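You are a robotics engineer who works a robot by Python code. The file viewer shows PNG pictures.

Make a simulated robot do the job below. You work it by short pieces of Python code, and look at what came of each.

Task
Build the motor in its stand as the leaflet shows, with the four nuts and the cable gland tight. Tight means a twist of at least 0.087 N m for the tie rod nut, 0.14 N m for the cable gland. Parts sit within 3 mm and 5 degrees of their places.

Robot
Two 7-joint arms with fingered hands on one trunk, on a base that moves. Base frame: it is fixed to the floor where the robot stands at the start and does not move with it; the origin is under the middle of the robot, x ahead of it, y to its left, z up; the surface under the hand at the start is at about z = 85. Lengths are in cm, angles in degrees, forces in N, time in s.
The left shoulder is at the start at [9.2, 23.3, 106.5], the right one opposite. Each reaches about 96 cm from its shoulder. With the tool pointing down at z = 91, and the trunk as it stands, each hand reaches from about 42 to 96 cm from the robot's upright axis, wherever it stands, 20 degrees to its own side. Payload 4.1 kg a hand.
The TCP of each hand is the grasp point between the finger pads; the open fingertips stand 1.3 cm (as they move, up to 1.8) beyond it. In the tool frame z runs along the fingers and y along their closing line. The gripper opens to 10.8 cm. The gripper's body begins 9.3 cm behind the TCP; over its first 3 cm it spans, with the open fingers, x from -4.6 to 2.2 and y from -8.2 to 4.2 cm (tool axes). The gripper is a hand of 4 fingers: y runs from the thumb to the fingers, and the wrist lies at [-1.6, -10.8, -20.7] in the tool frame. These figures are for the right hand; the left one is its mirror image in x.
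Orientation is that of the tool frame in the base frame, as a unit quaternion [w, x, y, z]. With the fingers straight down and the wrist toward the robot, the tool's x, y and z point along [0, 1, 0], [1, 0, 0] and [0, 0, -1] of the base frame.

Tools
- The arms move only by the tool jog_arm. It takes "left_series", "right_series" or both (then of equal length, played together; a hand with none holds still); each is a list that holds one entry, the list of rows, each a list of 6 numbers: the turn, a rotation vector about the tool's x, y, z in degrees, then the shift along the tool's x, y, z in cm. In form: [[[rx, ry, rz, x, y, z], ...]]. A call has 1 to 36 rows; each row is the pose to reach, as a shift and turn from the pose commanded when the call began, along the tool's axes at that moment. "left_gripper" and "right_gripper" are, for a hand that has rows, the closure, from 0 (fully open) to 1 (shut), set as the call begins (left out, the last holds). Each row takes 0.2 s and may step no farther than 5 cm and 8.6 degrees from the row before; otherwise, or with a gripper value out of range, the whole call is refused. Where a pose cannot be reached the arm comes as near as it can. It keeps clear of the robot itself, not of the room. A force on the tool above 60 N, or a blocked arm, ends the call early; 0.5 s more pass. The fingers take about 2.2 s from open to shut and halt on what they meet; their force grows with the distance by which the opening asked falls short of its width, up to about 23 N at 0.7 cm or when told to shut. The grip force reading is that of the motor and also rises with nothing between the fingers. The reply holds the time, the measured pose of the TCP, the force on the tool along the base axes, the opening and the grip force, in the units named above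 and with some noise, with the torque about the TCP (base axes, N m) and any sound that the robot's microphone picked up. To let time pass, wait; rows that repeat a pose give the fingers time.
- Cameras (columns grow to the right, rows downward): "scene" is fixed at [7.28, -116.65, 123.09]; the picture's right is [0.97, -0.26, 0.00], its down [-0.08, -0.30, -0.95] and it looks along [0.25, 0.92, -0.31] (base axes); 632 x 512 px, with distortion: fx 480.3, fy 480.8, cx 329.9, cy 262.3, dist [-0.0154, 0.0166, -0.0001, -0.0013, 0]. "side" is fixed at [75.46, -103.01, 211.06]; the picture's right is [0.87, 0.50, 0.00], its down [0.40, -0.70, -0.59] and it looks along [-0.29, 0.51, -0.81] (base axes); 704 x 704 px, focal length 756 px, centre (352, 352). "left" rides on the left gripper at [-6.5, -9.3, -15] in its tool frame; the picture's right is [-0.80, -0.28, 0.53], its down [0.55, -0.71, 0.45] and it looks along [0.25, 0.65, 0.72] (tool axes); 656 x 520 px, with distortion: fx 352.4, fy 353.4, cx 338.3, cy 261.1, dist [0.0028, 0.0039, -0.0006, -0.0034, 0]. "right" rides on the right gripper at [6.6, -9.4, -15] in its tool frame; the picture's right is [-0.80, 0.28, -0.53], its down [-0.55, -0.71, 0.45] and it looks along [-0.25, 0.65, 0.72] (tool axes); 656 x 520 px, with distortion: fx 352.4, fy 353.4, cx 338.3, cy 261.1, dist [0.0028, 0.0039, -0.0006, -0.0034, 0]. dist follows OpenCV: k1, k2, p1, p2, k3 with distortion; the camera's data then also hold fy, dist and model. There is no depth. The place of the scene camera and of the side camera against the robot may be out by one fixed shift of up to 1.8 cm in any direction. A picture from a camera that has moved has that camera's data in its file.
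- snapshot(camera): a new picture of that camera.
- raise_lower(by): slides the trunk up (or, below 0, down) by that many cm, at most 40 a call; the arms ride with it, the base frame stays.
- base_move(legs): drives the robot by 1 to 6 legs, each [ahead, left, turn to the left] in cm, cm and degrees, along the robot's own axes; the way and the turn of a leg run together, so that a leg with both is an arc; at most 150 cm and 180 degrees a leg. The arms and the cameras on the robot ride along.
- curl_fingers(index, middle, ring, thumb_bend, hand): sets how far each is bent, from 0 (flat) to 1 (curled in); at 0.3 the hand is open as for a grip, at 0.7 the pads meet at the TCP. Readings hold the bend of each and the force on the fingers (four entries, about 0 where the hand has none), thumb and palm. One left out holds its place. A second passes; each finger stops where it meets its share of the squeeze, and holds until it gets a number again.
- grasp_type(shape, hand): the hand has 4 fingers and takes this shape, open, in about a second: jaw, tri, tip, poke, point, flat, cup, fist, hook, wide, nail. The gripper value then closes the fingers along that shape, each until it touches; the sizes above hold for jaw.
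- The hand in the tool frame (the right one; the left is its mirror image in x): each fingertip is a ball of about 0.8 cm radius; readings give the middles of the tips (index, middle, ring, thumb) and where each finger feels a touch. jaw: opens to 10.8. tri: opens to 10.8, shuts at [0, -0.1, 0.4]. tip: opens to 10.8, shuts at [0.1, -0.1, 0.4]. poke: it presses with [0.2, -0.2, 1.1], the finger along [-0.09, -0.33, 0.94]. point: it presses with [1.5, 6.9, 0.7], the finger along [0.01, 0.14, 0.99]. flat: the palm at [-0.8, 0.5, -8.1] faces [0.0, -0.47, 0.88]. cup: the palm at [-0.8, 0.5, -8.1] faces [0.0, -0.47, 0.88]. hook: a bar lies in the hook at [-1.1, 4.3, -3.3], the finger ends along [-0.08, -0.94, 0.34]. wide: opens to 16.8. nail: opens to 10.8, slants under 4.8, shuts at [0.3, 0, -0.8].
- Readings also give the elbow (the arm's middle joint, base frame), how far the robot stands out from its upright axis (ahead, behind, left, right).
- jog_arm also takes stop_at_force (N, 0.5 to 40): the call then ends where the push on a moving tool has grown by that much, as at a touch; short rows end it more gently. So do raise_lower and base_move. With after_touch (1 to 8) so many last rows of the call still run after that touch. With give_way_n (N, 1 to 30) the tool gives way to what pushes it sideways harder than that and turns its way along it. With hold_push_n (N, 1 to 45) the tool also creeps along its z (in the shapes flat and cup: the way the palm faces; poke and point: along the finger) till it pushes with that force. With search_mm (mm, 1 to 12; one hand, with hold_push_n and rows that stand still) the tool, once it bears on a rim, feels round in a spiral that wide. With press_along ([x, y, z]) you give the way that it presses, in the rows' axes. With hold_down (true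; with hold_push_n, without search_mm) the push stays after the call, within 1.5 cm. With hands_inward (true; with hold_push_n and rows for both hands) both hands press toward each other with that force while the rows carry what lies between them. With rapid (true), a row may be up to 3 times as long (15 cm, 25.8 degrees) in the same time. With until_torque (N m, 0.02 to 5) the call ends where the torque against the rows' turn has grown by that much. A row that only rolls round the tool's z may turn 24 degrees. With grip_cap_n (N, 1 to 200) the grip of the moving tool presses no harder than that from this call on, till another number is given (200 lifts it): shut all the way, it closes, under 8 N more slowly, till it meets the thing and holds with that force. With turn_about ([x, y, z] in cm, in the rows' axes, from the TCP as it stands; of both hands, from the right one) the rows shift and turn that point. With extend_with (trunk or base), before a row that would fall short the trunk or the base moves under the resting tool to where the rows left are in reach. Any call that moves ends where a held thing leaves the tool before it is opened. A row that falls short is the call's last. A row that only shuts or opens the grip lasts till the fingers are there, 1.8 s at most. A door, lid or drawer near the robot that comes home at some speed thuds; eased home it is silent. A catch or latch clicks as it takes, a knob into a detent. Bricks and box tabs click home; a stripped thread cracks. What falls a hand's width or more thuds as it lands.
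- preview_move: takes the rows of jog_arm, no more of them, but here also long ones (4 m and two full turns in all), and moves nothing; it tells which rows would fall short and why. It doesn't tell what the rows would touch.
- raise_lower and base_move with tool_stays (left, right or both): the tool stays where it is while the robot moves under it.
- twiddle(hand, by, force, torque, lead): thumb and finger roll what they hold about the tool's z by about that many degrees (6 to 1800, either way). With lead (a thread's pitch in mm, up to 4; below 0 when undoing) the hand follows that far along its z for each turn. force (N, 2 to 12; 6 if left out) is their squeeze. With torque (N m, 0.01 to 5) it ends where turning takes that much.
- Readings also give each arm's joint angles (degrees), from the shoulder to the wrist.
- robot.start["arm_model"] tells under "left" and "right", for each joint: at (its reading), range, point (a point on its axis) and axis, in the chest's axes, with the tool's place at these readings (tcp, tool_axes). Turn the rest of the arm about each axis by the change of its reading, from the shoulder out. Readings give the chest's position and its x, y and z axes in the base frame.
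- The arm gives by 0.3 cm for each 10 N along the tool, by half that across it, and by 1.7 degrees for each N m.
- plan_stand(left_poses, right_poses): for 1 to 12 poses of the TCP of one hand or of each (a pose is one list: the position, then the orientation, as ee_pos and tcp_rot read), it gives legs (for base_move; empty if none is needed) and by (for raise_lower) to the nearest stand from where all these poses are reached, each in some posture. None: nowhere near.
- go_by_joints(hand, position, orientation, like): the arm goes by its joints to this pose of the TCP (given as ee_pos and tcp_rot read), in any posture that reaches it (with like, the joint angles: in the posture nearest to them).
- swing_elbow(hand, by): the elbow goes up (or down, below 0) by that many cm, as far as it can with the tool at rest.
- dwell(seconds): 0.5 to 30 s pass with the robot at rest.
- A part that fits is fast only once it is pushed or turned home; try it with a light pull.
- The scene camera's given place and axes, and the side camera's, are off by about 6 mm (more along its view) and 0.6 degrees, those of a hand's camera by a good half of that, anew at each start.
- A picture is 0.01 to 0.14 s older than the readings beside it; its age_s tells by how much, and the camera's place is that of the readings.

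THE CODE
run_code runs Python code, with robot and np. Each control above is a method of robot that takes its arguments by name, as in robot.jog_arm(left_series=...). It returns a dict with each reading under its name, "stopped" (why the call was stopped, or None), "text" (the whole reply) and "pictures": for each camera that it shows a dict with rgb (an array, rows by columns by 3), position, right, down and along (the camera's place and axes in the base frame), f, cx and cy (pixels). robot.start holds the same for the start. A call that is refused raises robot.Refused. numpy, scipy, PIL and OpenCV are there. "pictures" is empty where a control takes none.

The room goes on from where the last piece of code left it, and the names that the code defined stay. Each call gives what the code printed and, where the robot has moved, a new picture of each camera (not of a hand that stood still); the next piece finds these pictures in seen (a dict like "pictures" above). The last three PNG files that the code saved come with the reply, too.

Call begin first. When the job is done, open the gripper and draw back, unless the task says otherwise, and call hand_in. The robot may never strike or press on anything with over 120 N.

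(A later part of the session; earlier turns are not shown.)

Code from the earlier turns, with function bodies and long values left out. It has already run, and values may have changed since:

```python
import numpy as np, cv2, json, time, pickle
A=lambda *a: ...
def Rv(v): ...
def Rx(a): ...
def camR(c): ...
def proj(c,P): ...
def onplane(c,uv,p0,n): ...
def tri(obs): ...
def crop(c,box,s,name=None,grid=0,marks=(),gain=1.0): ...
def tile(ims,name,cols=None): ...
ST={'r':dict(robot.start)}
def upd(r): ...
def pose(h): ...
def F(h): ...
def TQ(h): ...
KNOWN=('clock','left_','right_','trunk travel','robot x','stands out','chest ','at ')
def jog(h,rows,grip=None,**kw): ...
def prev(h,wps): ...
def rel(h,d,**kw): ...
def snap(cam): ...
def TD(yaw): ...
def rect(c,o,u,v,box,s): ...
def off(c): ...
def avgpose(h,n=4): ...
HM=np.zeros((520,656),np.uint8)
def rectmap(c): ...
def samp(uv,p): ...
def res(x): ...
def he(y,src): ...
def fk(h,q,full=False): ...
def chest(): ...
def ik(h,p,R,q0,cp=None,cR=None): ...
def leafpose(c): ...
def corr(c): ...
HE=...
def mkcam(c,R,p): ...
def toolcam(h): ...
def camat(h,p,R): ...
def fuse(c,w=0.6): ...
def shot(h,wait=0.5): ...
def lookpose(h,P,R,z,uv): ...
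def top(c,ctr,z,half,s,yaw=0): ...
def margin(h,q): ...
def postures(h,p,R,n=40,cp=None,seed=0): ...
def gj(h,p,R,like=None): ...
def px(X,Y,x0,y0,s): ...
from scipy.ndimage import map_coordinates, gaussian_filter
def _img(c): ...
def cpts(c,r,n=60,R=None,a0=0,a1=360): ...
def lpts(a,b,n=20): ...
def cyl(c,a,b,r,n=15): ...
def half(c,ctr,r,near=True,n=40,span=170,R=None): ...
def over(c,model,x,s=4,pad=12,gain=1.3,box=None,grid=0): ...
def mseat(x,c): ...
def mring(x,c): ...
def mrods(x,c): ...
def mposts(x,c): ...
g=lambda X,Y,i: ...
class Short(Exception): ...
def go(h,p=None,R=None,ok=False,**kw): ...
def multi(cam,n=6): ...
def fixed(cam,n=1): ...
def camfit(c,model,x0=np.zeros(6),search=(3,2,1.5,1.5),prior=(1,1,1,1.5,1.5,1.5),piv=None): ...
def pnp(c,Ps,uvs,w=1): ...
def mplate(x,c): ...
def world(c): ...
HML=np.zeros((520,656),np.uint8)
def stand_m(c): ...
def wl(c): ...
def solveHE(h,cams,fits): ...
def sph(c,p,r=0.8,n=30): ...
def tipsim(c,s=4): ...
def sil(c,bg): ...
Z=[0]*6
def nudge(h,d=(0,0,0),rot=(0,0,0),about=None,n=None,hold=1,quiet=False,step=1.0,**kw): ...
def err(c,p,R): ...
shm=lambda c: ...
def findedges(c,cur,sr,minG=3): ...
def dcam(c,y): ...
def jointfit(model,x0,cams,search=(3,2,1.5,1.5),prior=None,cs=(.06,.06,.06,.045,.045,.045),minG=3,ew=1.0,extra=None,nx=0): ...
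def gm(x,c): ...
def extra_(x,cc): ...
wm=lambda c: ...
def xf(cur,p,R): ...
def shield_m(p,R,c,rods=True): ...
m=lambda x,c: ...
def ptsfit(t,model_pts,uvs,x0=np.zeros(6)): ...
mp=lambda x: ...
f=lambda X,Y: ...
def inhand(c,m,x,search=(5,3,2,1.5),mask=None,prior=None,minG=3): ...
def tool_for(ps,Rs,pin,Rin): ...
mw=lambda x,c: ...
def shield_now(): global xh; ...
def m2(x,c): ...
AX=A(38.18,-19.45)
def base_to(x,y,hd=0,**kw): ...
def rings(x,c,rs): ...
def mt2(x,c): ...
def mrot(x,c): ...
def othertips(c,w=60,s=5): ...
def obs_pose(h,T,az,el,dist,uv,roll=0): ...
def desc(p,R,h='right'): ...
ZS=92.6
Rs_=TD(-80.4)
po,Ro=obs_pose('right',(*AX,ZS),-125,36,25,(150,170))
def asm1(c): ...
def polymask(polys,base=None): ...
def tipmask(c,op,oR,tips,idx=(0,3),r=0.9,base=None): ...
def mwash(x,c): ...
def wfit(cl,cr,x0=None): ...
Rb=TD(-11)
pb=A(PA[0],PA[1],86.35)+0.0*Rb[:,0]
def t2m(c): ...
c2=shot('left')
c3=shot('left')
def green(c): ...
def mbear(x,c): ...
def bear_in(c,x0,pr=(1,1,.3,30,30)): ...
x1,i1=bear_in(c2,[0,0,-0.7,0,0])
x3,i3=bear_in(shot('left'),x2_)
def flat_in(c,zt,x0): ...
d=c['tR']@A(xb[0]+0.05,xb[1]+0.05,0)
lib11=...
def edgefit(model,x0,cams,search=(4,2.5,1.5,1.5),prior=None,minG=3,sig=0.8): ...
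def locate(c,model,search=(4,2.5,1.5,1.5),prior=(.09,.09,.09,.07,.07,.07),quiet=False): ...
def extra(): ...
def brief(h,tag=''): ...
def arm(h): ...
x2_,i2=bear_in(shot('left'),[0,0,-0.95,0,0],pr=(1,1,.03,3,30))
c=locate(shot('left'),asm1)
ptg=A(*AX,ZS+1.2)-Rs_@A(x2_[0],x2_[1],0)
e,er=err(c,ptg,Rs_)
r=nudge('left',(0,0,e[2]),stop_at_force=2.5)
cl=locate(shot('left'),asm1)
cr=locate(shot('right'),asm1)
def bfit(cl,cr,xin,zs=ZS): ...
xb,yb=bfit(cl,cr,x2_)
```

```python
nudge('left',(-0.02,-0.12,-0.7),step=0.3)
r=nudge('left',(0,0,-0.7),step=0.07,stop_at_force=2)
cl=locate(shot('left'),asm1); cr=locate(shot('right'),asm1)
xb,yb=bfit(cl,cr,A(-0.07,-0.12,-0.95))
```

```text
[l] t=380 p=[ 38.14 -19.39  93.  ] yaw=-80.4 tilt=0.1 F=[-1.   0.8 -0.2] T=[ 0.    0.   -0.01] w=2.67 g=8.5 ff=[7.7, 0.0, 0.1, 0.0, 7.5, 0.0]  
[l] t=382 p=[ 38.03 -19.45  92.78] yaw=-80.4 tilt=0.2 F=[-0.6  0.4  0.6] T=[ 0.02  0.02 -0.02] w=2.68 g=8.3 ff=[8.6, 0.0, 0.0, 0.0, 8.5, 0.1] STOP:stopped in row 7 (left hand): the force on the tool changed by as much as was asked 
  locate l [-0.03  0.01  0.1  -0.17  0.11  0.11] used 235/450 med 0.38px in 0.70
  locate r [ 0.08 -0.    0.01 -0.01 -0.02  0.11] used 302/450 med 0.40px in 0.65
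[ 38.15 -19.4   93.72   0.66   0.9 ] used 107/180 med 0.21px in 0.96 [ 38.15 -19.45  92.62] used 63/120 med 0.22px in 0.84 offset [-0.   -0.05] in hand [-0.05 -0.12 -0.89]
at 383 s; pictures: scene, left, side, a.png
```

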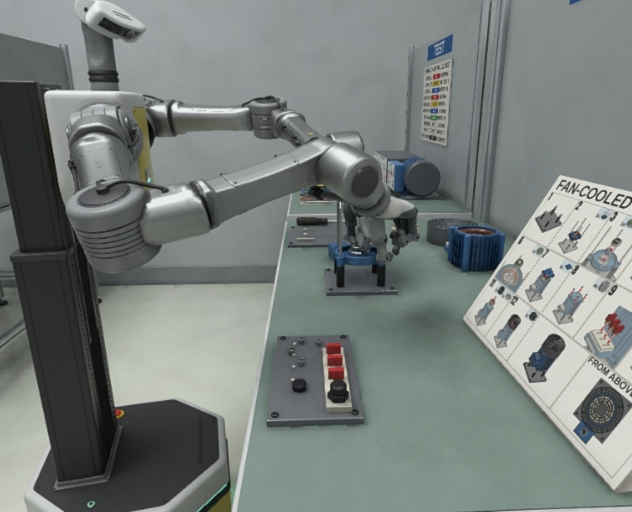

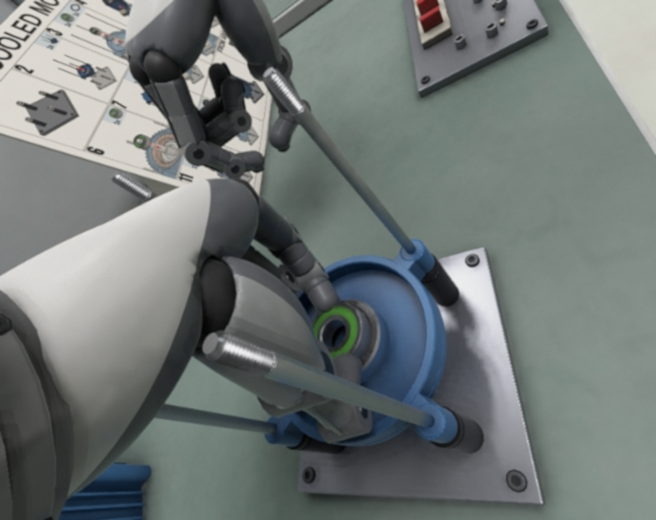

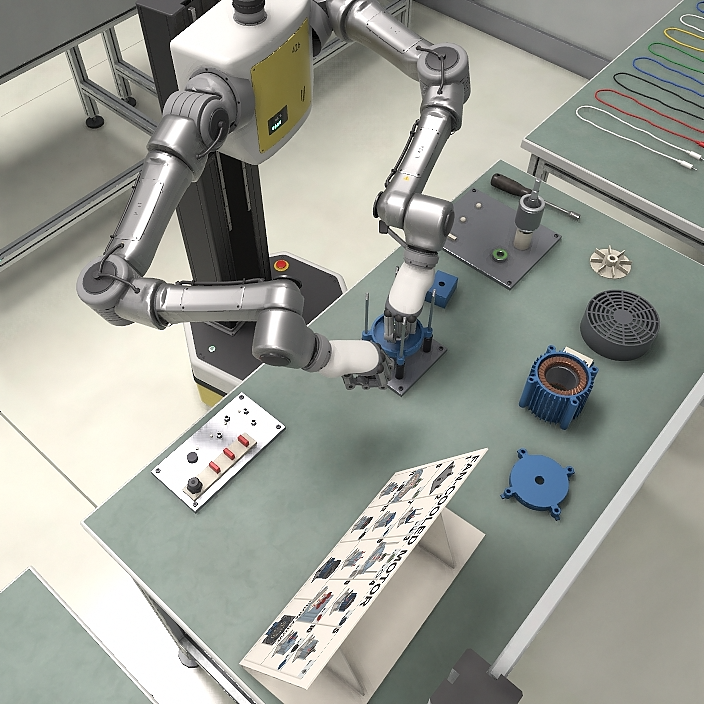

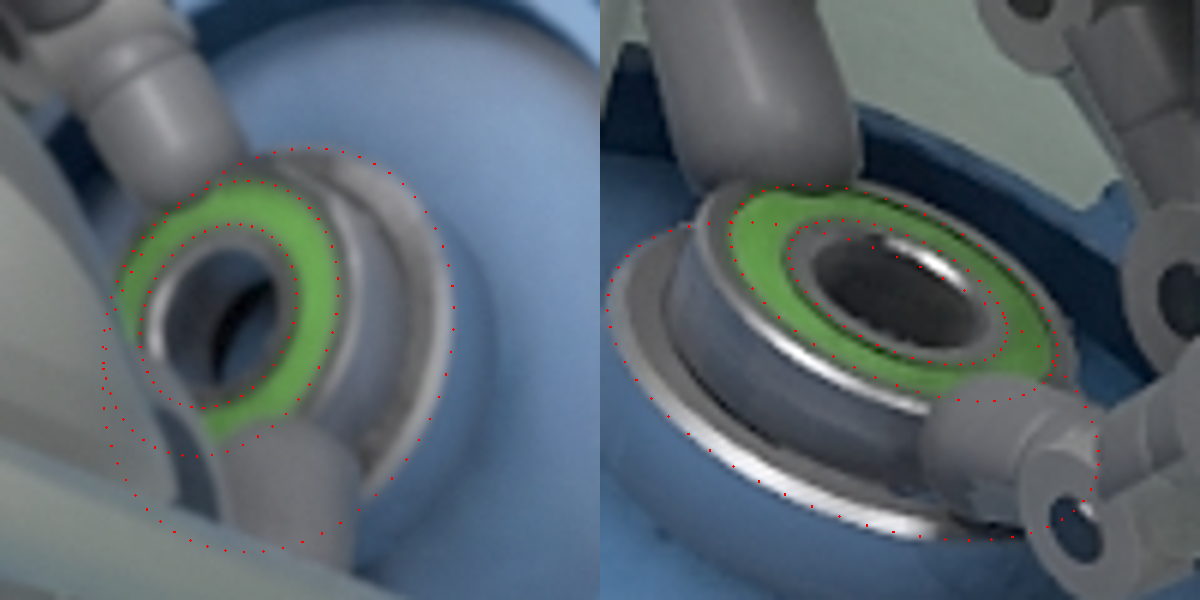

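```python
r=jog('left',[Z]*5,grip=0.6); brief('left')
cl=locate(shot('left'),asm1); cr=locate(shot('right'),asm1)
u=proj(cr,(*AX,ZS+.5))
tile([crop(cr,(*(u-50),*(u+50)),5,gain=1.5),crop(cl,(290,275,400,385),4.5,gain=1.5)],'a.png')
```

```text
[l] t=385 p=[ 38.03 -19.46  92.76] yaw=-80.4 tilt=0.2 F=[ 0.  -0.2  0.7] T=[-0.02  0.   -0.02] w=4.43 g=0.0 ff=[0.1, 0.1, 0.1, 0.0, 0.0, 0.0]  
  locate l [-0.06  0.02  0.11 -0.17  0.12  0.14] used 237/450 med 0.37px in 0.70
  locate r [ 0.07 -0.03 -0.   -0.03 -0.02  0.12] used 302/450 med 0.46px in 0.64
at 386 s; pictures: scene, left, side, a.png
```

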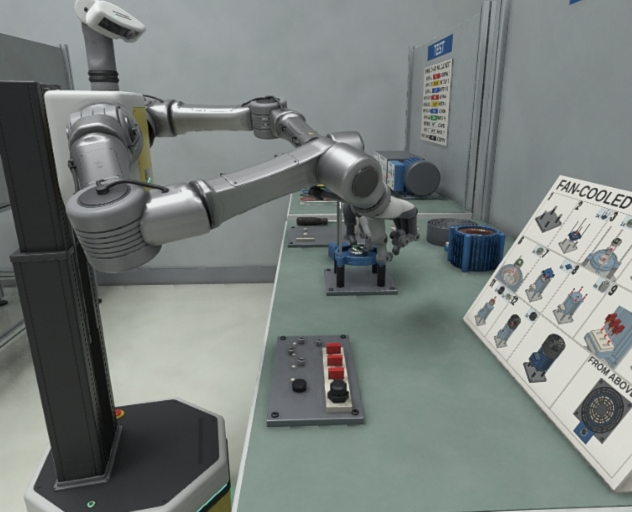

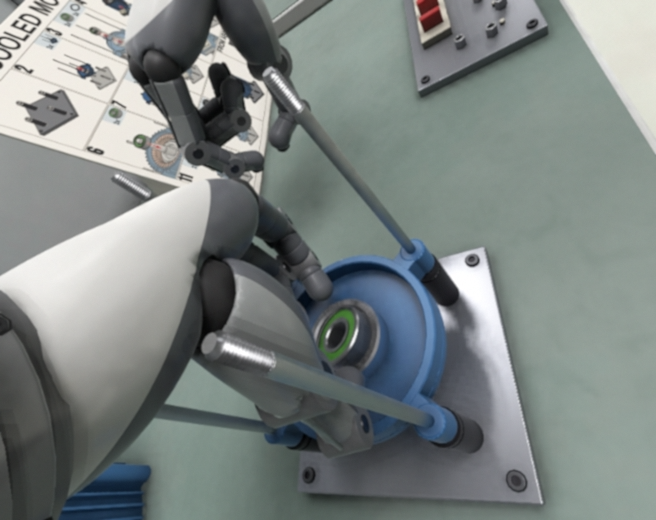

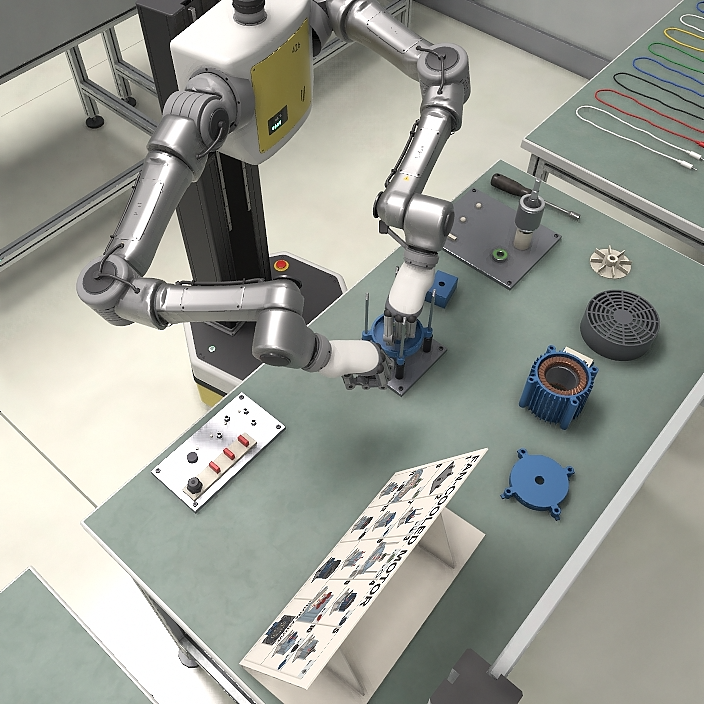

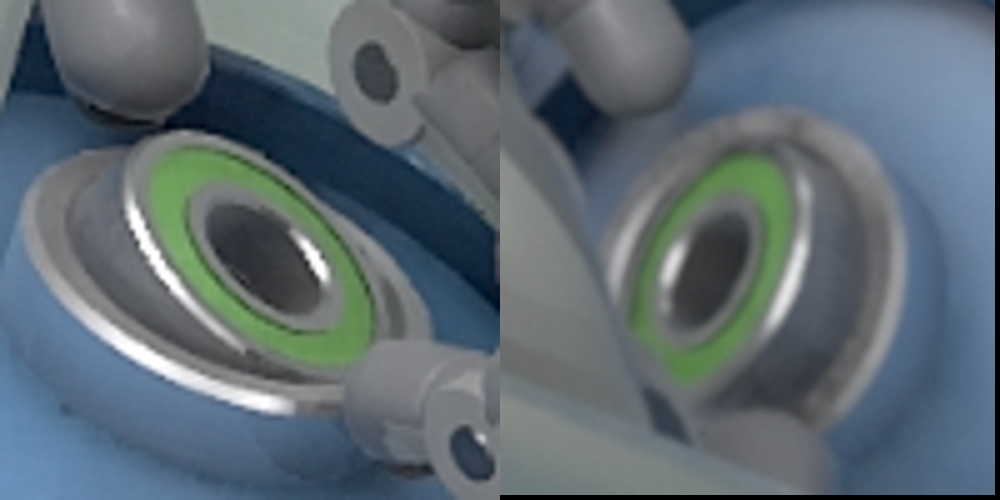

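```python
def bfit2(cl,cr,x0,pr=[.5,.5,.5,20,20],search=(6,4,3,2,1.5)):
    op,oR=cl['tp'],cl['tR']; tips=cl['tips']
    a=green(cl); b=green(cr)
    a['mask']=tipmask(cl,op,oR,tips,r=.95,base=polymask([[(0,520),(0,300),(308,300),(318,342),(335,370),(380,385),(380,520)]]))
    b['mask']=polymask([proj(cr,sph(cr,op+oR@(tips[0]+A(0,dy,dz)),1.0)[0]) for dy,dz in ((0,0),(0.8,-.2),(1.6,-.3),(2.2,-1.2))],tipmask(cr,op,oR,tips))
    x,inf=edgefit(mbear,x0,[a,b],search=search,prior=pr,minG=5); n=Rv([x[3],x[4],0])[:,2]
    print(x,inf,'tilt',np.degrees(np.arccos(n[2])),'high side az',np.degrees(np.arctan2(-n[1],-n[0])))
    u=proj(cr,(*AX,ZS+.5)); v=proj(cl,(*AX,ZS+.5))
    tile([over(cl,mbear,x,5,box=(*(v-50),*(v+50))),over(cr,mbear,x,5,box=(*(u-50),*(u+50)))],'a.png'); return x
pc_,e=tri([(cr,px(269,260,*np.round(u-50),5)),(cl,px(707-500,278,290,275,4.5))]); print(pc_,e)
xb=bfit2(cl,cr,[*pc_,14,14])
```

```text
[ 38.39 -19.48  92.99] [0.17 0.21]
[ 38.33 -19.57  93.1   13.2   15.48] used 161/180 med 0.28px in 0.86 tilt 20.34464778427319 high side az 139.52958551877248
at 386 s; pictures: a.png
```

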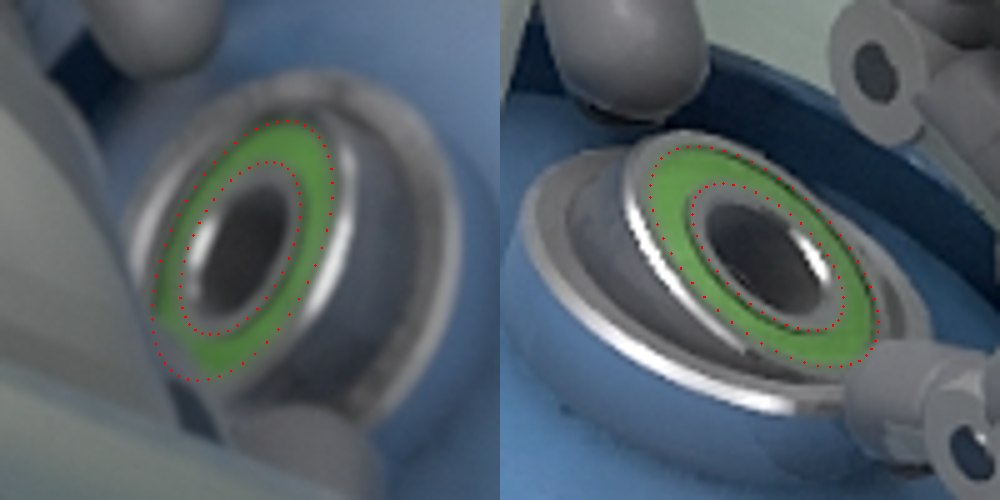

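```python
nudge('left',(0,0,1.6),step=0.5)
r=jog('left',[Z]*6,grip=0.86); print(r['left_gripper_width'],r['left_fingertips'])
cl=locate(shot('left'),asm1); e,er=err(cl,A(38.1,-19.45,94.1),Rs_); print(e)
nudge('left',e)
r=nudge('left',(0,0,-0.9),step=0.07,stop_at_force=2)
cl=locate(shot('left'),asm1); cr=locate(shot('right'),asm1)
xb=bfit2(cl,cr,xb)
```

```text
[l] t=387 p=[ 38.08 -19.44  94.35] yaw=-80.4 tilt=0.2 F=[-0.2  0.4  0.6] T=[0.   0.05 0.  ] w=4.43 g=0.0 ff=[0.0, 0.0, 0.1, 0.0, 0.0, 0.0]  
1.35 [[-0.25, 1.67, -0.67], [0.95, -0.4, -5.11], [2.68, -0.77, -6.05], [0.0, -1.67, -0.79]]
  locate l [-0.08  0.01  0.09 -0.11  0.09  0.09] used 266/450 med 0.37px in 0.72
[-0.14  0.13 -0.21]
[l] t=390 p=[ 38.03 -19.49  94.2 ] yaw=-80.5 tilt=0.2 F=[0.8 0.1 0. ] T=[-0.01  0.    0.  ] w=1.35 g=0.0 ff=[0.0, 0.1, 0.0, 0.0, 0.0, 0.0]  
[l] t=393 p=[ 37.9  -19.22  93.65] yaw=-80.4 tilt=0.1 F=[0.2 0.4 2.1] T=[ 0.05 -0.01 -0.02] w=1.45 g=0.0 ff=[0.1, 0.0, 0.0, 0.0, 2.1, 0.0] STOP:stopped in row 12 (left hand): the force on the tool changed by as much as was asked 
  locate l [-0.08 -0.02  0.09 -0.14  0.09  0.11] used 255/450 med 0.45px in 0.65
  locate r [ 0.09 -0.    0.03 -0.01 -0.02  0.11] used 303/450 med 0.36px in 0.66
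[ 38.31 -19.55  93.1   12.8   14.56] used 91/180 med 0.34px in 0.77 tilt 19.382916016541667 high side az 138.6725568470952
at 394 s; pictures: scene, left, side, a.png
```

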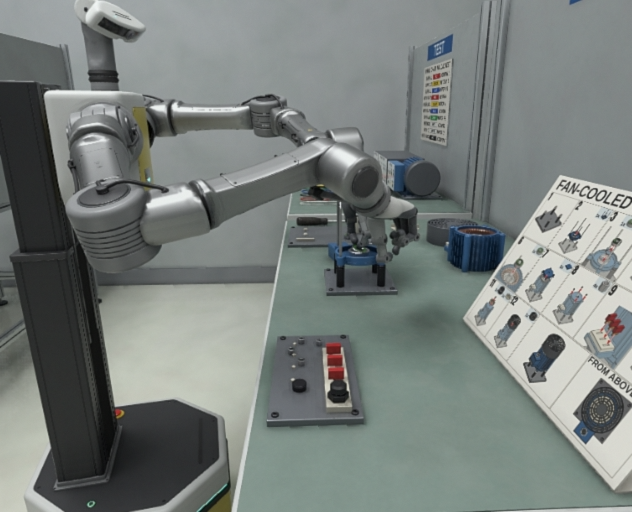

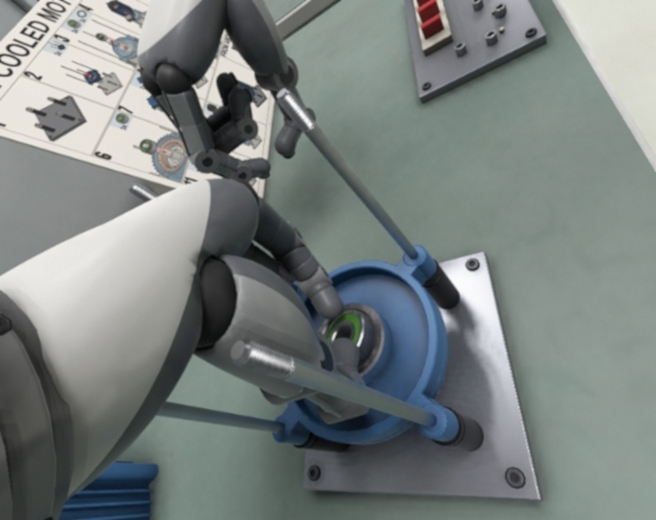

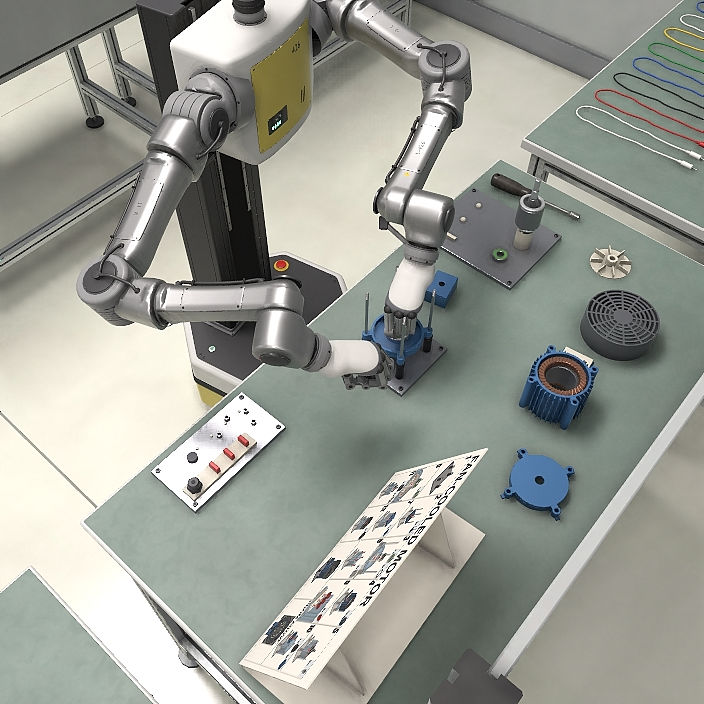

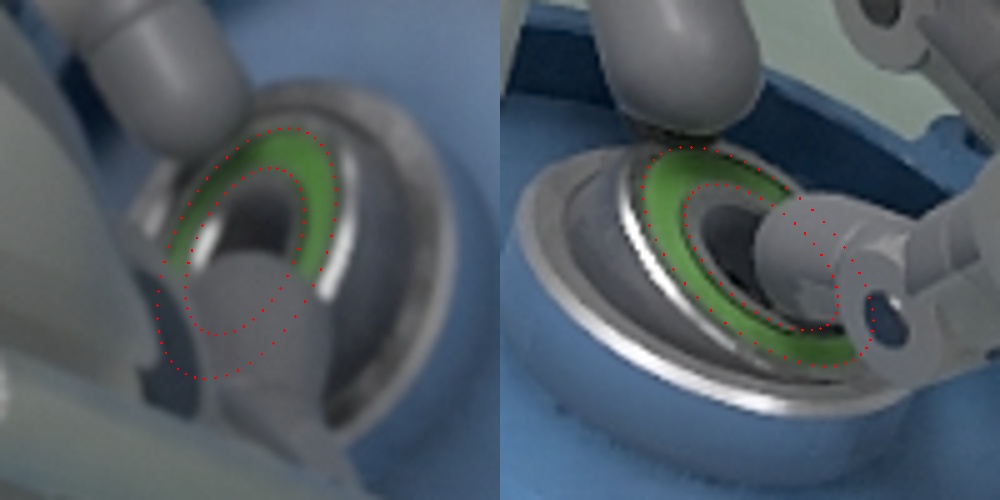

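```python
r=nudge('left',(-0.1,0.06,-0.15),n=4,hold=3)
cl=locate(shot('left',0),asm1,quiet=True); cr=locate(shot('right',0),asm1,quiet=True)
xb=bfit2(cl,cr,xb)
if xb[3]**2+xb[4]**2>15**2:
    r=nudge('left',(-0.08,0.05,-0.12),n=4,hold=3)
    cl=locate(shot('left',0),asm1,quiet=True); cr=locate(shot('right',0),asm1,quiet=True)
    xb=bfit2(cl,cr,xb)
```

```text
[l] t=396 p=[ 37.94 -19.17  93.68] yaw=-80.4 tilt=0.2 F=[0.7 1.4 6.8] T=[ 0.04  0.04 -0.04] w=1.35 g=0.1 ff=[0.0, 0.0, 0.1, 0.1, 6.5, 0.0]  
[ 38.28 -19.58  93.13  12.67  15.18] used 88/180 med 0.36px in 0.88 tilt 19.773816752281338 high side az 140.1437824925168
[l] t=398 p=[ 37.79 -19.21  93.75] yaw=-80.4 tilt=0.2 F=[1.  1.1 6.2] T=[ 0.06  0.   -0.02] w=1.42 g=0.1 ff=[0.0, 0.1, 0.0, 0.0, 6.4, 0.0]  
[ 38.29 -19.6   93.13  12.53  14.57] used 83/180 med 0.25px in 0.84 tilt 19.210363403555206 high side az 139.30607965048463
at 398 s; pictures: scene, side, a.png
```

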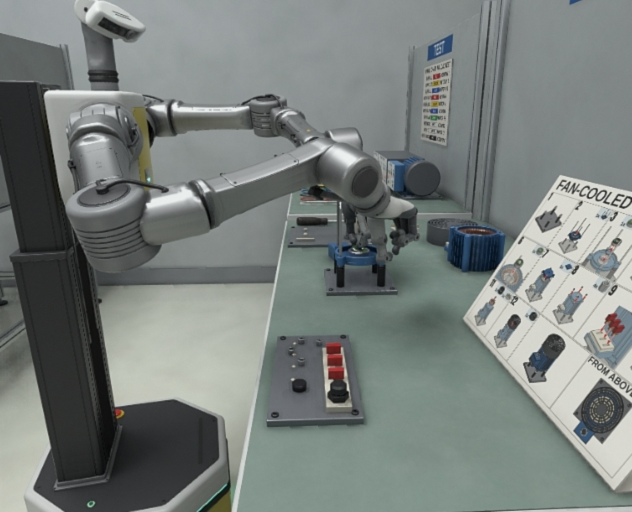

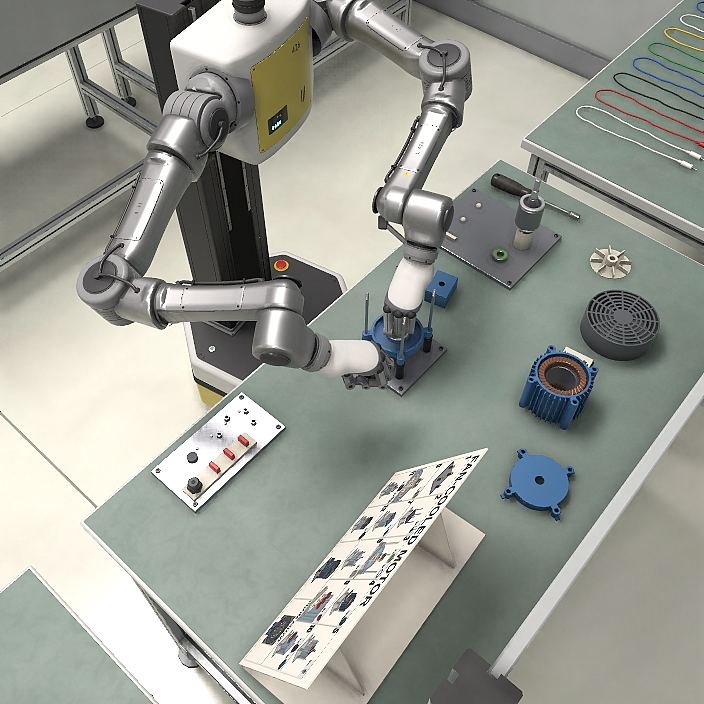

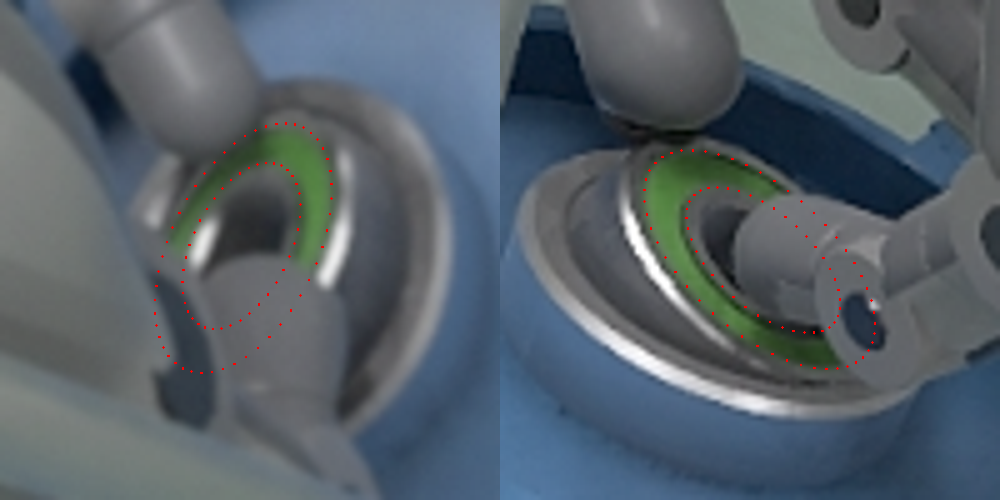

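```python
nudge('left',(0,0,0.8)); nudge('left',(0.25,-0.1,0),quiet=True)
r=nudge('left',(0,0,15),stop_at_force=2.5)
pol,Rol=obs_pose('left',(*AX,ZS),98,36,25,(500,170)); desc(pol,Rol,'left')
go('left',pol,Rol,via=[(pol+A(0,3,15),Rol)],grip=0.9); arm('left')
Rn=TD(57.6)
go('right',A(*AX,108),Rn,via=[(po+A(0,-3,14),Ro)],grip=0.6); arm('right'); print(ST['r']['right_fingertips'])
cr=locate(shot('right'),asm1); cl=locate(shot('left'),asm1)
def bfit3(cams,x0,pr=[.5,.5,.5,20,20],search=(5,3,2,1.5),masks=None,w=45):
    cc=[]
    for i,c in enumerate(cams):
        a=green(c); a['mask']=None if masks is None else masks[i]; cc.append(a)
    x,inf=edgefit(mbear,x0,cc,search=search,prior=pr,minG=6); n=Rv([x[3],x[4],0])[:,2]
    print('bearing',x,inf,'tilt %.1f high side az %.0f'%(np.degrees(np.arccos(n[2])),np.degrees(np.arctan2(-n[1],-n[0]))))
    ims=[]
    for c in cams: u=proj(c,x[:3]-A(0,0,.5)); ims.append(over(c,mbear,x,5,box=(*(u-w),*(u+w))))
    tile(ims,'a.png'); return x
xb=bfit3([cr,cl],xb)
```

```text
[l] t=399 p=[ 37.77 -19.12  94.23] yaw=-80.4 tilt=0.2 F=[-0.3  0.1  0.6] T=[0.   0.03 0.01] w=1.47 g=0.1 ff=[0.0, 0.1, 0.0, 0.0, 0.1, 0.1]  
[l] t=406 p=[ 38.   -19.38 109.31] yaw=-80.4 tilt=0.2 F=[-0.4  0.  -0.1] T=[-0.03  0.02  0.02] w=1.49 g=0.0 ff=[0.1, 0.1, 0.1, 0.0, 0.1, 0.0]  
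  tcp [47.16 -8.4  94.05] yaw -65 tilt 13 wrist [ 42.29   6.14 111.73] cam [ 35.37   0.58 107.29]
[l] t=408 p=[47.38 -8.34 93.81] yaw=-65.6 tilt=13.0 F=[0.3 0.  0.9] T=[0.   0.02 0.02] w=1.11 g=0.1 ff=[0.1, 0.1, 0.0, 0.0, 0.0, 0.0]  
  q [87.7, 20.3, -87.3, 83.5, 66.3, -28.2, 30.4] elbow [27.22, 36.83, 117.75]
[r] t=412 p=[ 38.29 -19.39 107.94] yaw=57.7 tilt=0.3 F=[ 0.4 -0.1 -0.4] T=[-0.02 -0.01 -0.02] w=4.27 g=0.0 ff=[0.0, 0.0, 0.1, 0.0, 0.0, 0.1]  
  q [43.9, 73.6, -15.1, 114.0, 100.7, -80.8, -10.7] elbow [5.73, -43.59, 114.39]
[[-0.02, 2.91, -0.71], [-1.03, -0.41, -5.19], [-2.68, -0.63, -5.93], [-0.08, -2.98, -0.94]]
  locate r [ 0.04 -0.08  0.05  0.   -0.03 -0.03] used 389/450 med 0.19px in 0.86
  locate l [-0.08 -0.02  0.05 -0.07  0.07  0.19] used 331/450 med 0.29px in 0.67
bearing [ 38.33 -19.53  93.12  12.8   15.53] used 180/180 med 0.15px in 0.95 tilt 20.1 high side az 141
at 413 s; pictures: scene, right, left, side, a.png
```

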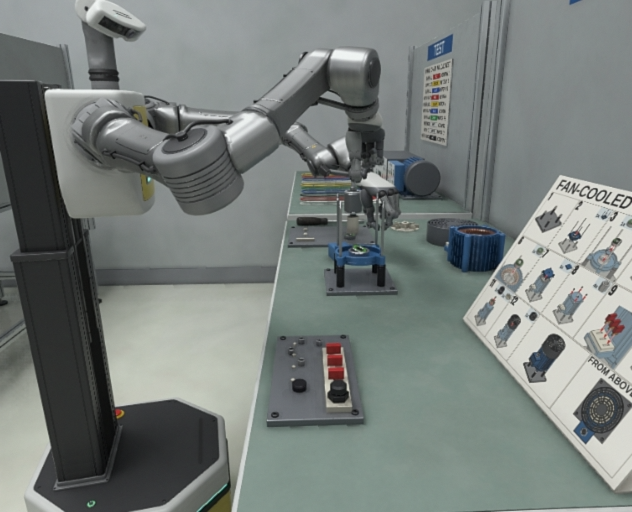

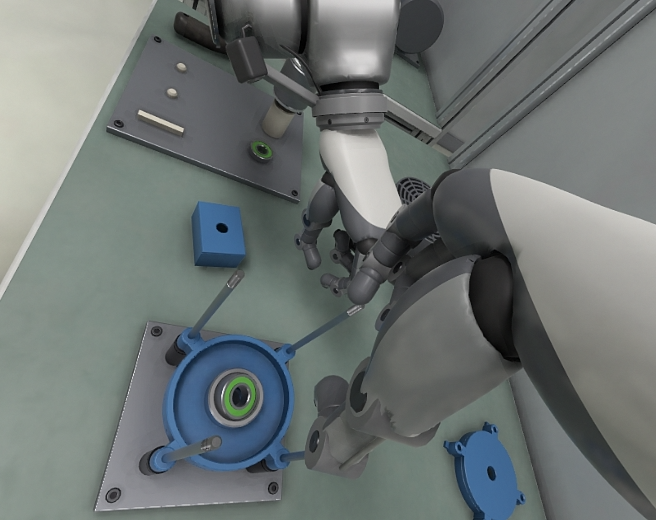

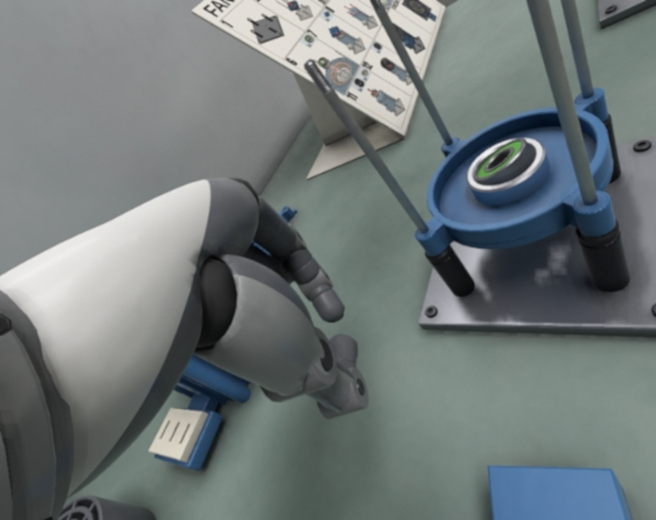

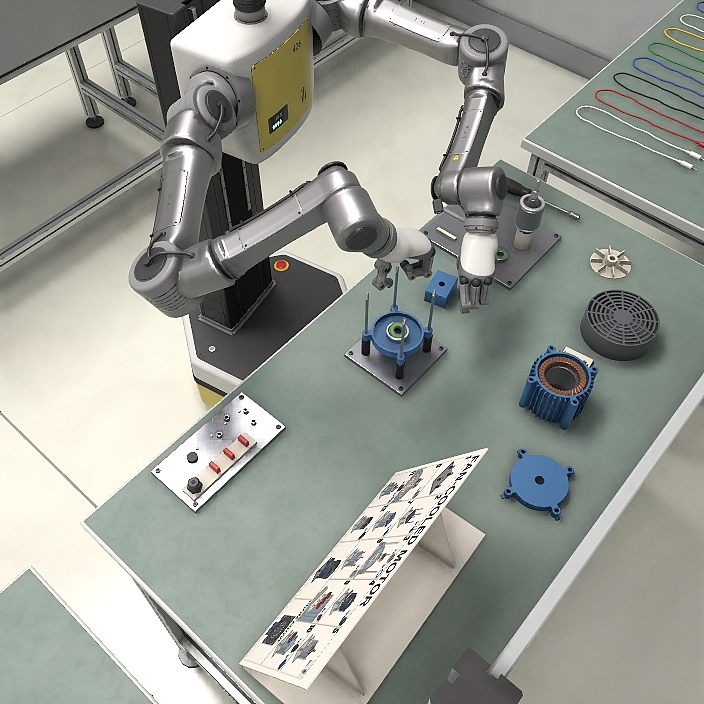

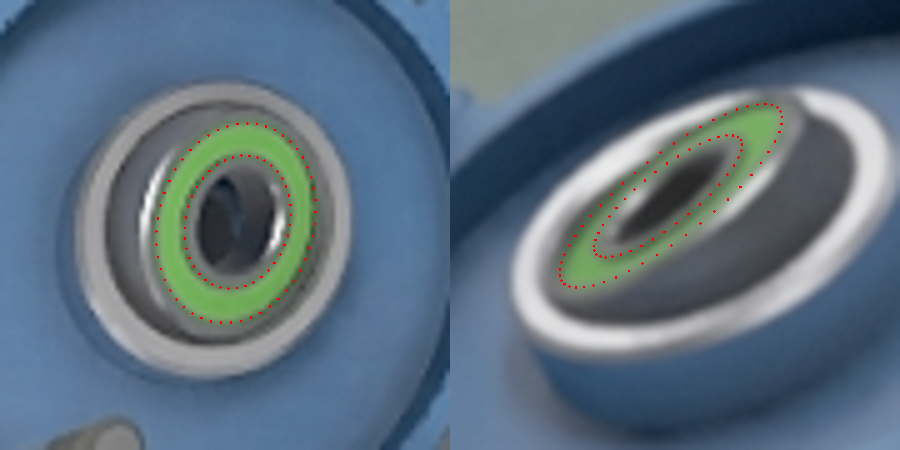

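```python
ptg=A(38.25,-19.47,93.8)-0.08*Rn[:,0]
e,er=err(cr,ptg,Rn); nudge('right',(e[0],e[1],0),er,grip=0.64)
r=nudge('right',(0,0,e[2]),stop_at_force=2.5)
cr=locate(shot('right'),asm1); e,er=err(cr,ptg,Rn); print(e,er)
nudge('right',e+A(0,0,-0.6))
r=nudge('right',(0,0,-0.45),step=0.07,stop_at_force=1.5)
cr=locate(shot('right'),asm1); cl=locate(shot('left'),asm1); print(cr['tp'])
u=proj(cr,(*AX,93)); v=proj(cl,(*AX,93))
tile([crop(cr,(*(u-60),*(u+60)),5,gain=1.4),crop(cl,(*(v-60),*(v+60)),5,gain=1.4)],'a.png')
```

```text
[r] t=414 p=[ 38.34 -19.4  107.92] yaw=57.7 tilt=0.2 F=[-1.1  0.2  0. ] T=[0.   0.01 0.04] w=3.88 g=0.1 ff=[0.1, 0.0, 0.0, 0.1, 0.0, 0.0]  
[r] t=420 p=[ 38.27 -19.28  93.68] yaw=57.7 tilt=0.2 F=[0.9 0.5 0. ] T=[0.02 0.02 0.  ] w=4.02 g=0.1 ff=[0.0, 0.0, 0.0, 0.1, 0.0, 0.1]  
  locate r [ 0.08 -0.07  0.01 -0.06  0.07  0.08] used 242/450 med 0.25px in 0.81
[ 0.12 -0.09  0.11] [ 0.22 -0.03 -0.05]
[r] t=421 p=[ 38.34 -19.57  93.31] yaw=57.7 tilt=0.2 F=[-0.5 -0.2 -0.3] T=[ 0.    0.04 -0.01] w=4.02 g=0.0 ff=[0.1, 0.0, 0.0, 0.1, 0.1, 0.0]  
[r] t=423 p=[ 38.42 -19.55  92.85] yaw=57.7 tilt=0.2 F=[-0.2 -0.7  0.7] T=[-0.01 -0.01  0.04] w=4.02 g=0.0 ff=[0.0, 0.0, 0.0, 0.1, 0.1, 0.1]  
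  locate r [ 0.   -0.05  0.03 -0.    0.   -0.03] used 227/450 med 0.33px in 0.78
  locate l [-0.01 -0.03  0.03 -0.07  0.07  0.08] used 259/450 med 0.31px in 0.64
[ 38.34 -19.6   92.81]
at 424 s; pictures: scene, right, side, a.png
```

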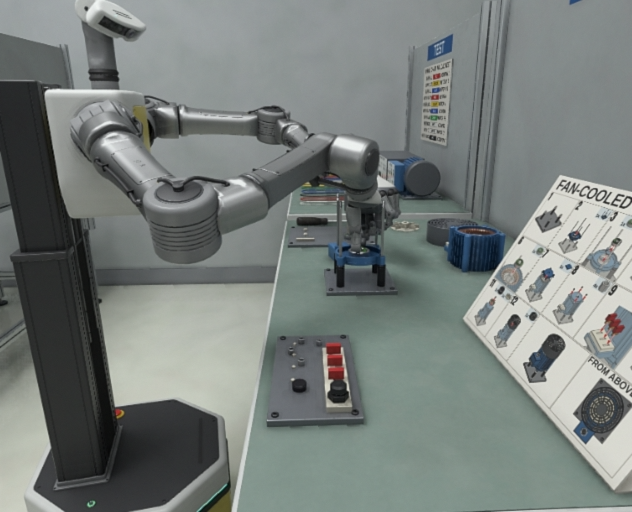

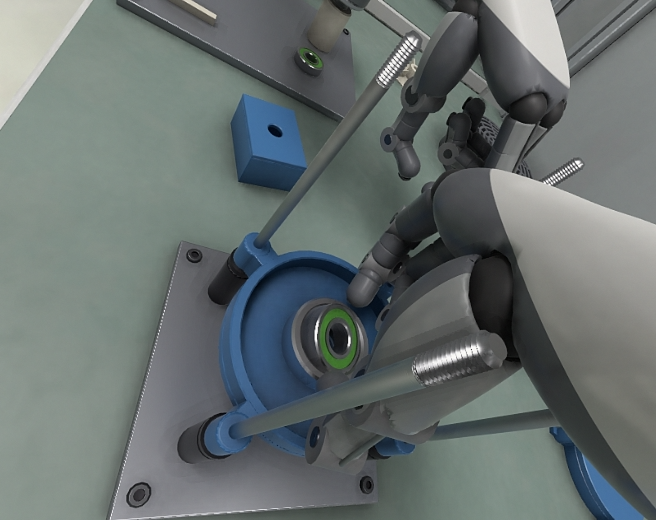

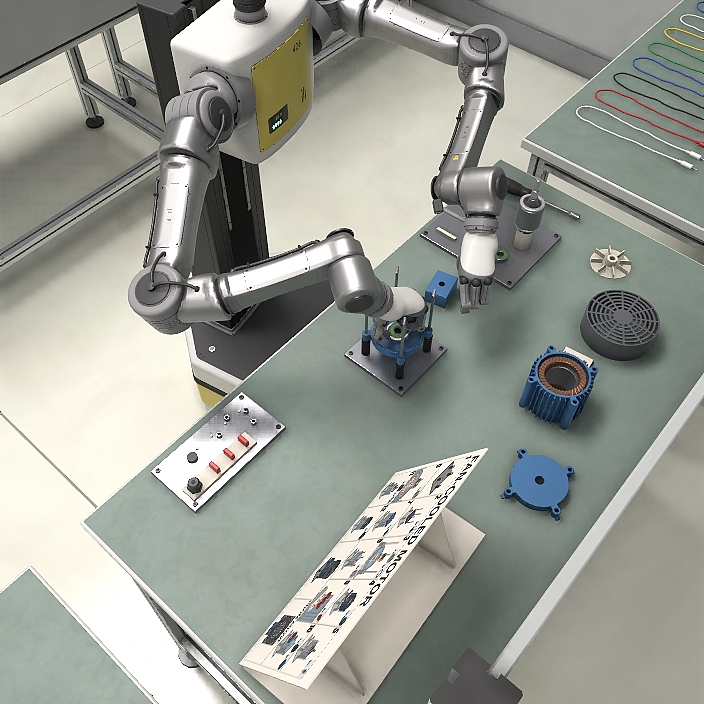

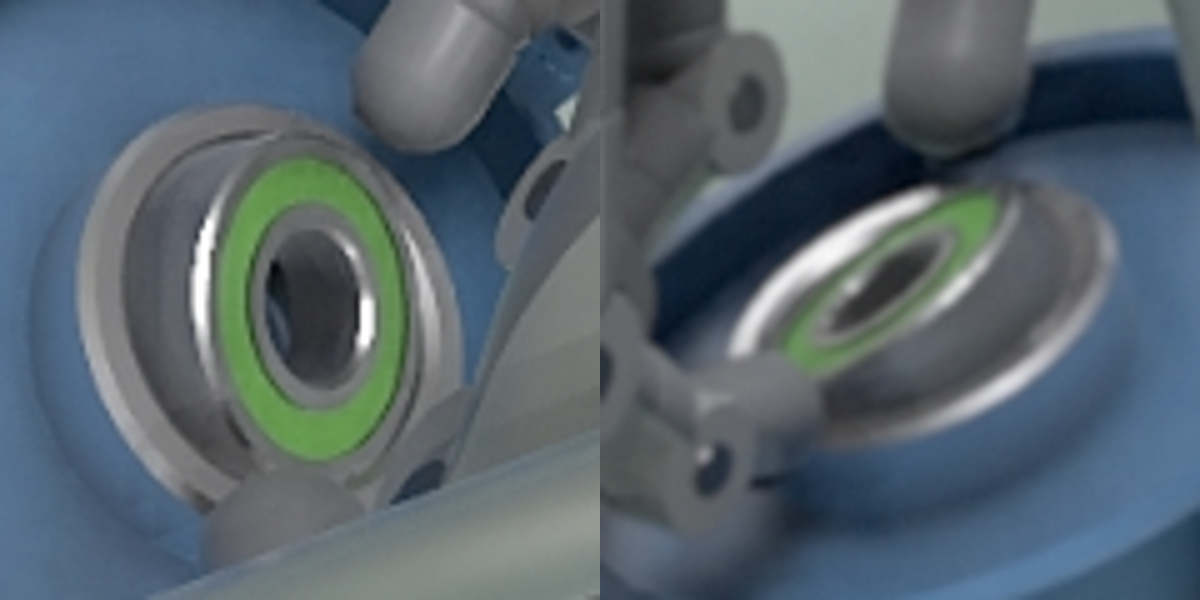

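```python
nudge('right',(-0.03,0.06,-0.07))
r=jog('right',[Z]*9,grip=1.0,grip_cap_n=6); brief('right'); print(r['right_fingertips'])
def masksR(cr,cl):
    op,oR,tips=cr['tp'],cr['tR'],cr['tips']
    return [tipmask(cr,op,oR,tips,r=.85,base=polymask([[(656,520),(656,290),(385,290),(372,340),(350,385),(310,400),(310,520)]])),
      polymask([proj(cl,sph(cl,op+oR@(tips[0]+A(0,dy,dz)),0.9)[0]) for dy,dz in ((0,0),(0.8,-.2),(1.6,-.3),(2.2,-1.2))],tipmask(cl,op,oR,tips,r=.8))]
def seeb(x0,**kw):
    global cr,cl
    cr=locate(shot('right'),asm1,quiet=True); cl=locate(shot('left',0),asm1,quiet=True)
    x=bfit3([cr,cl],x0,masks=masksR(cr,cl),**kw); print('   in hand',cr['tR'].T@(x[:3]-cr['tp'])); return x
xb=seeb(xb)
r=nudge('right',(0,0,0.4),step=0.1,stop_at_force=6)
xb=seeb(xb+A(0,0,0.3,0,0))
```

```text
[r] t=424 p=[ 38.3  -19.51  92.84] yaw=57.7 tilt=0.2 F=[ 1.1  0.5 -0.6] T=[0.   0.03 0.02] w=4.02 g=0.1 ff=[0.0, 0.0, 0.0, 0.0, 0.1, 0.0]  
[r] t=427 p=[ 38.32 -19.5   92.92] yaw=57.6 tilt=0.2 F=[-0.8 -0.3  2.2] T=[-0.02 -0.03 -0.01] w=2.76 g=5.3 ff=[3.6, 0.0, 0.0, 0.0, 3.5, 0.1]  
[[0.18, 2.0, -0.84], [-0.9, -0.25, -6.0], [-2.67, -0.56, -6.93], [0.01, -2.14, -1.0]]
bearing [ 38.24 -19.58  93.24  13.3   16.46] used 115/180 med 0.35px in 0.74 tilt 21.2 high side az 141
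   in hand [ 0.03 -0.05 -0.44]
[r] t=429 p=[ 38.42 -19.47  93.25] yaw=57.7 tilt=0.3 F=[-1.1 -0.7  1. ] T=[-0.01  0.    0.02] w=2.38 g=2.8 ff=[1.3, 0.1, 0.1, 0.0, 1.5, 0.0]  
bearing [ 38.12 -19.65  93.45  10.41  15.26] used 84/180 med 0.20px in 0.79 tilt 18.5 high side az 146
   in hand [ 0.11 -0.34 -0.29]
at 431 s; pictures: scene, right, side, a.png
```

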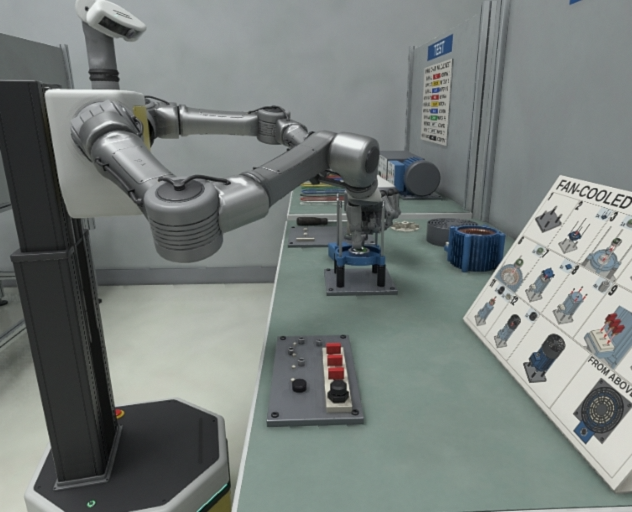

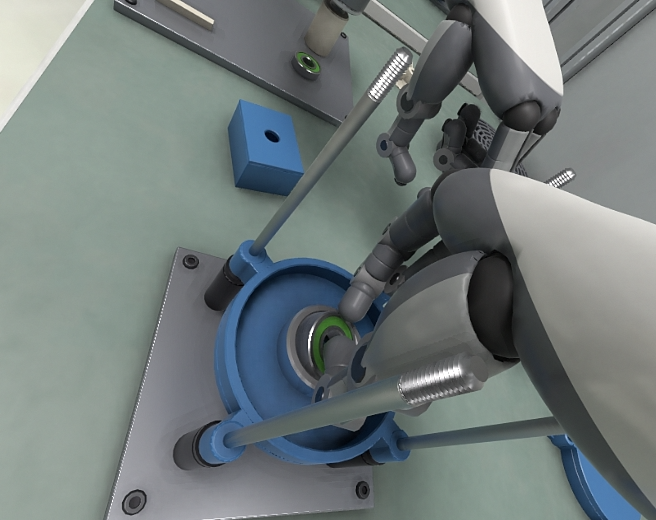

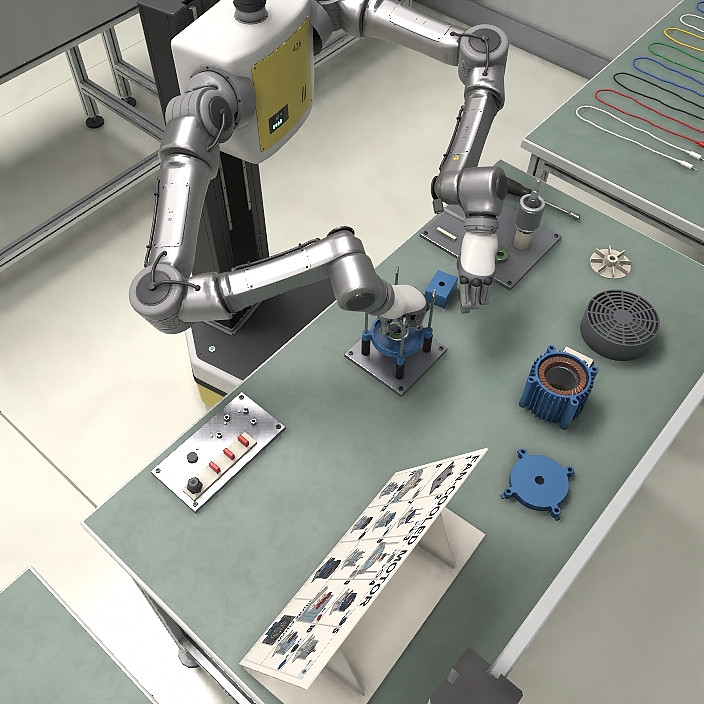

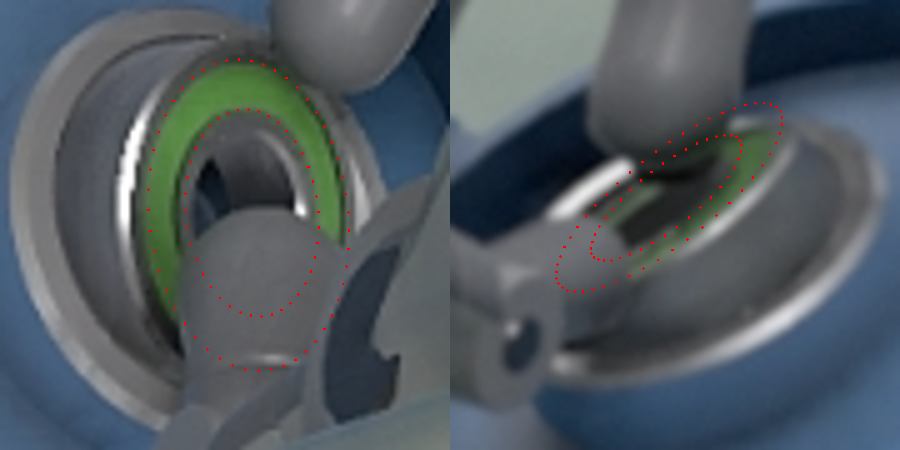

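```python
nudge('right',(0,0,0.5),grip=0.67,hold=5); print(ST['r']['right_fingertips'])
xb=seeb(A(38.33,-19.53,93.12,12.8,15.5))
Rn2=Rn@Rx(1.5)
ptg=A(38.18,-19.43,93.05)-0.08*Rn[:,0]
e,er=err(cr,ptg,Rn2); print(e,er,'thumb lower by',(Rn2@A(0,-2,0))[2]-(Rn2@A(0,2,0))[2])
```

```text
[r] t=434 p=[ 38.3  -19.46  93.66] yaw=57.7 tilt=0.3 F=[-0.7  0.5  1.1] T=[-0.05 -0.01  0.01] w=3.55 g=0.1 ff=[0.0, 0.1, 0.0, 0.0, 0.0, 0.0]  
[[0.09, 2.56, -0.8], [-0.93, -0.47, -5.14], [-2.69, -0.8, -6.01], [-0.08, -2.62, -0.89]]
bearing [ 38.2  -19.62  93.27  18.52  12.98] used 142/180 med 0.40px in 0.76 tilt 22.6 high side az 125
   in hand [ 0.06 -0.18  0.33]
[-0.1   0.02 -0.55] [-1.03  0.76 -0.1 ] thumb lower by 0.10470779323149261
at 435 s; pictures: scene, right, side, a.png
```

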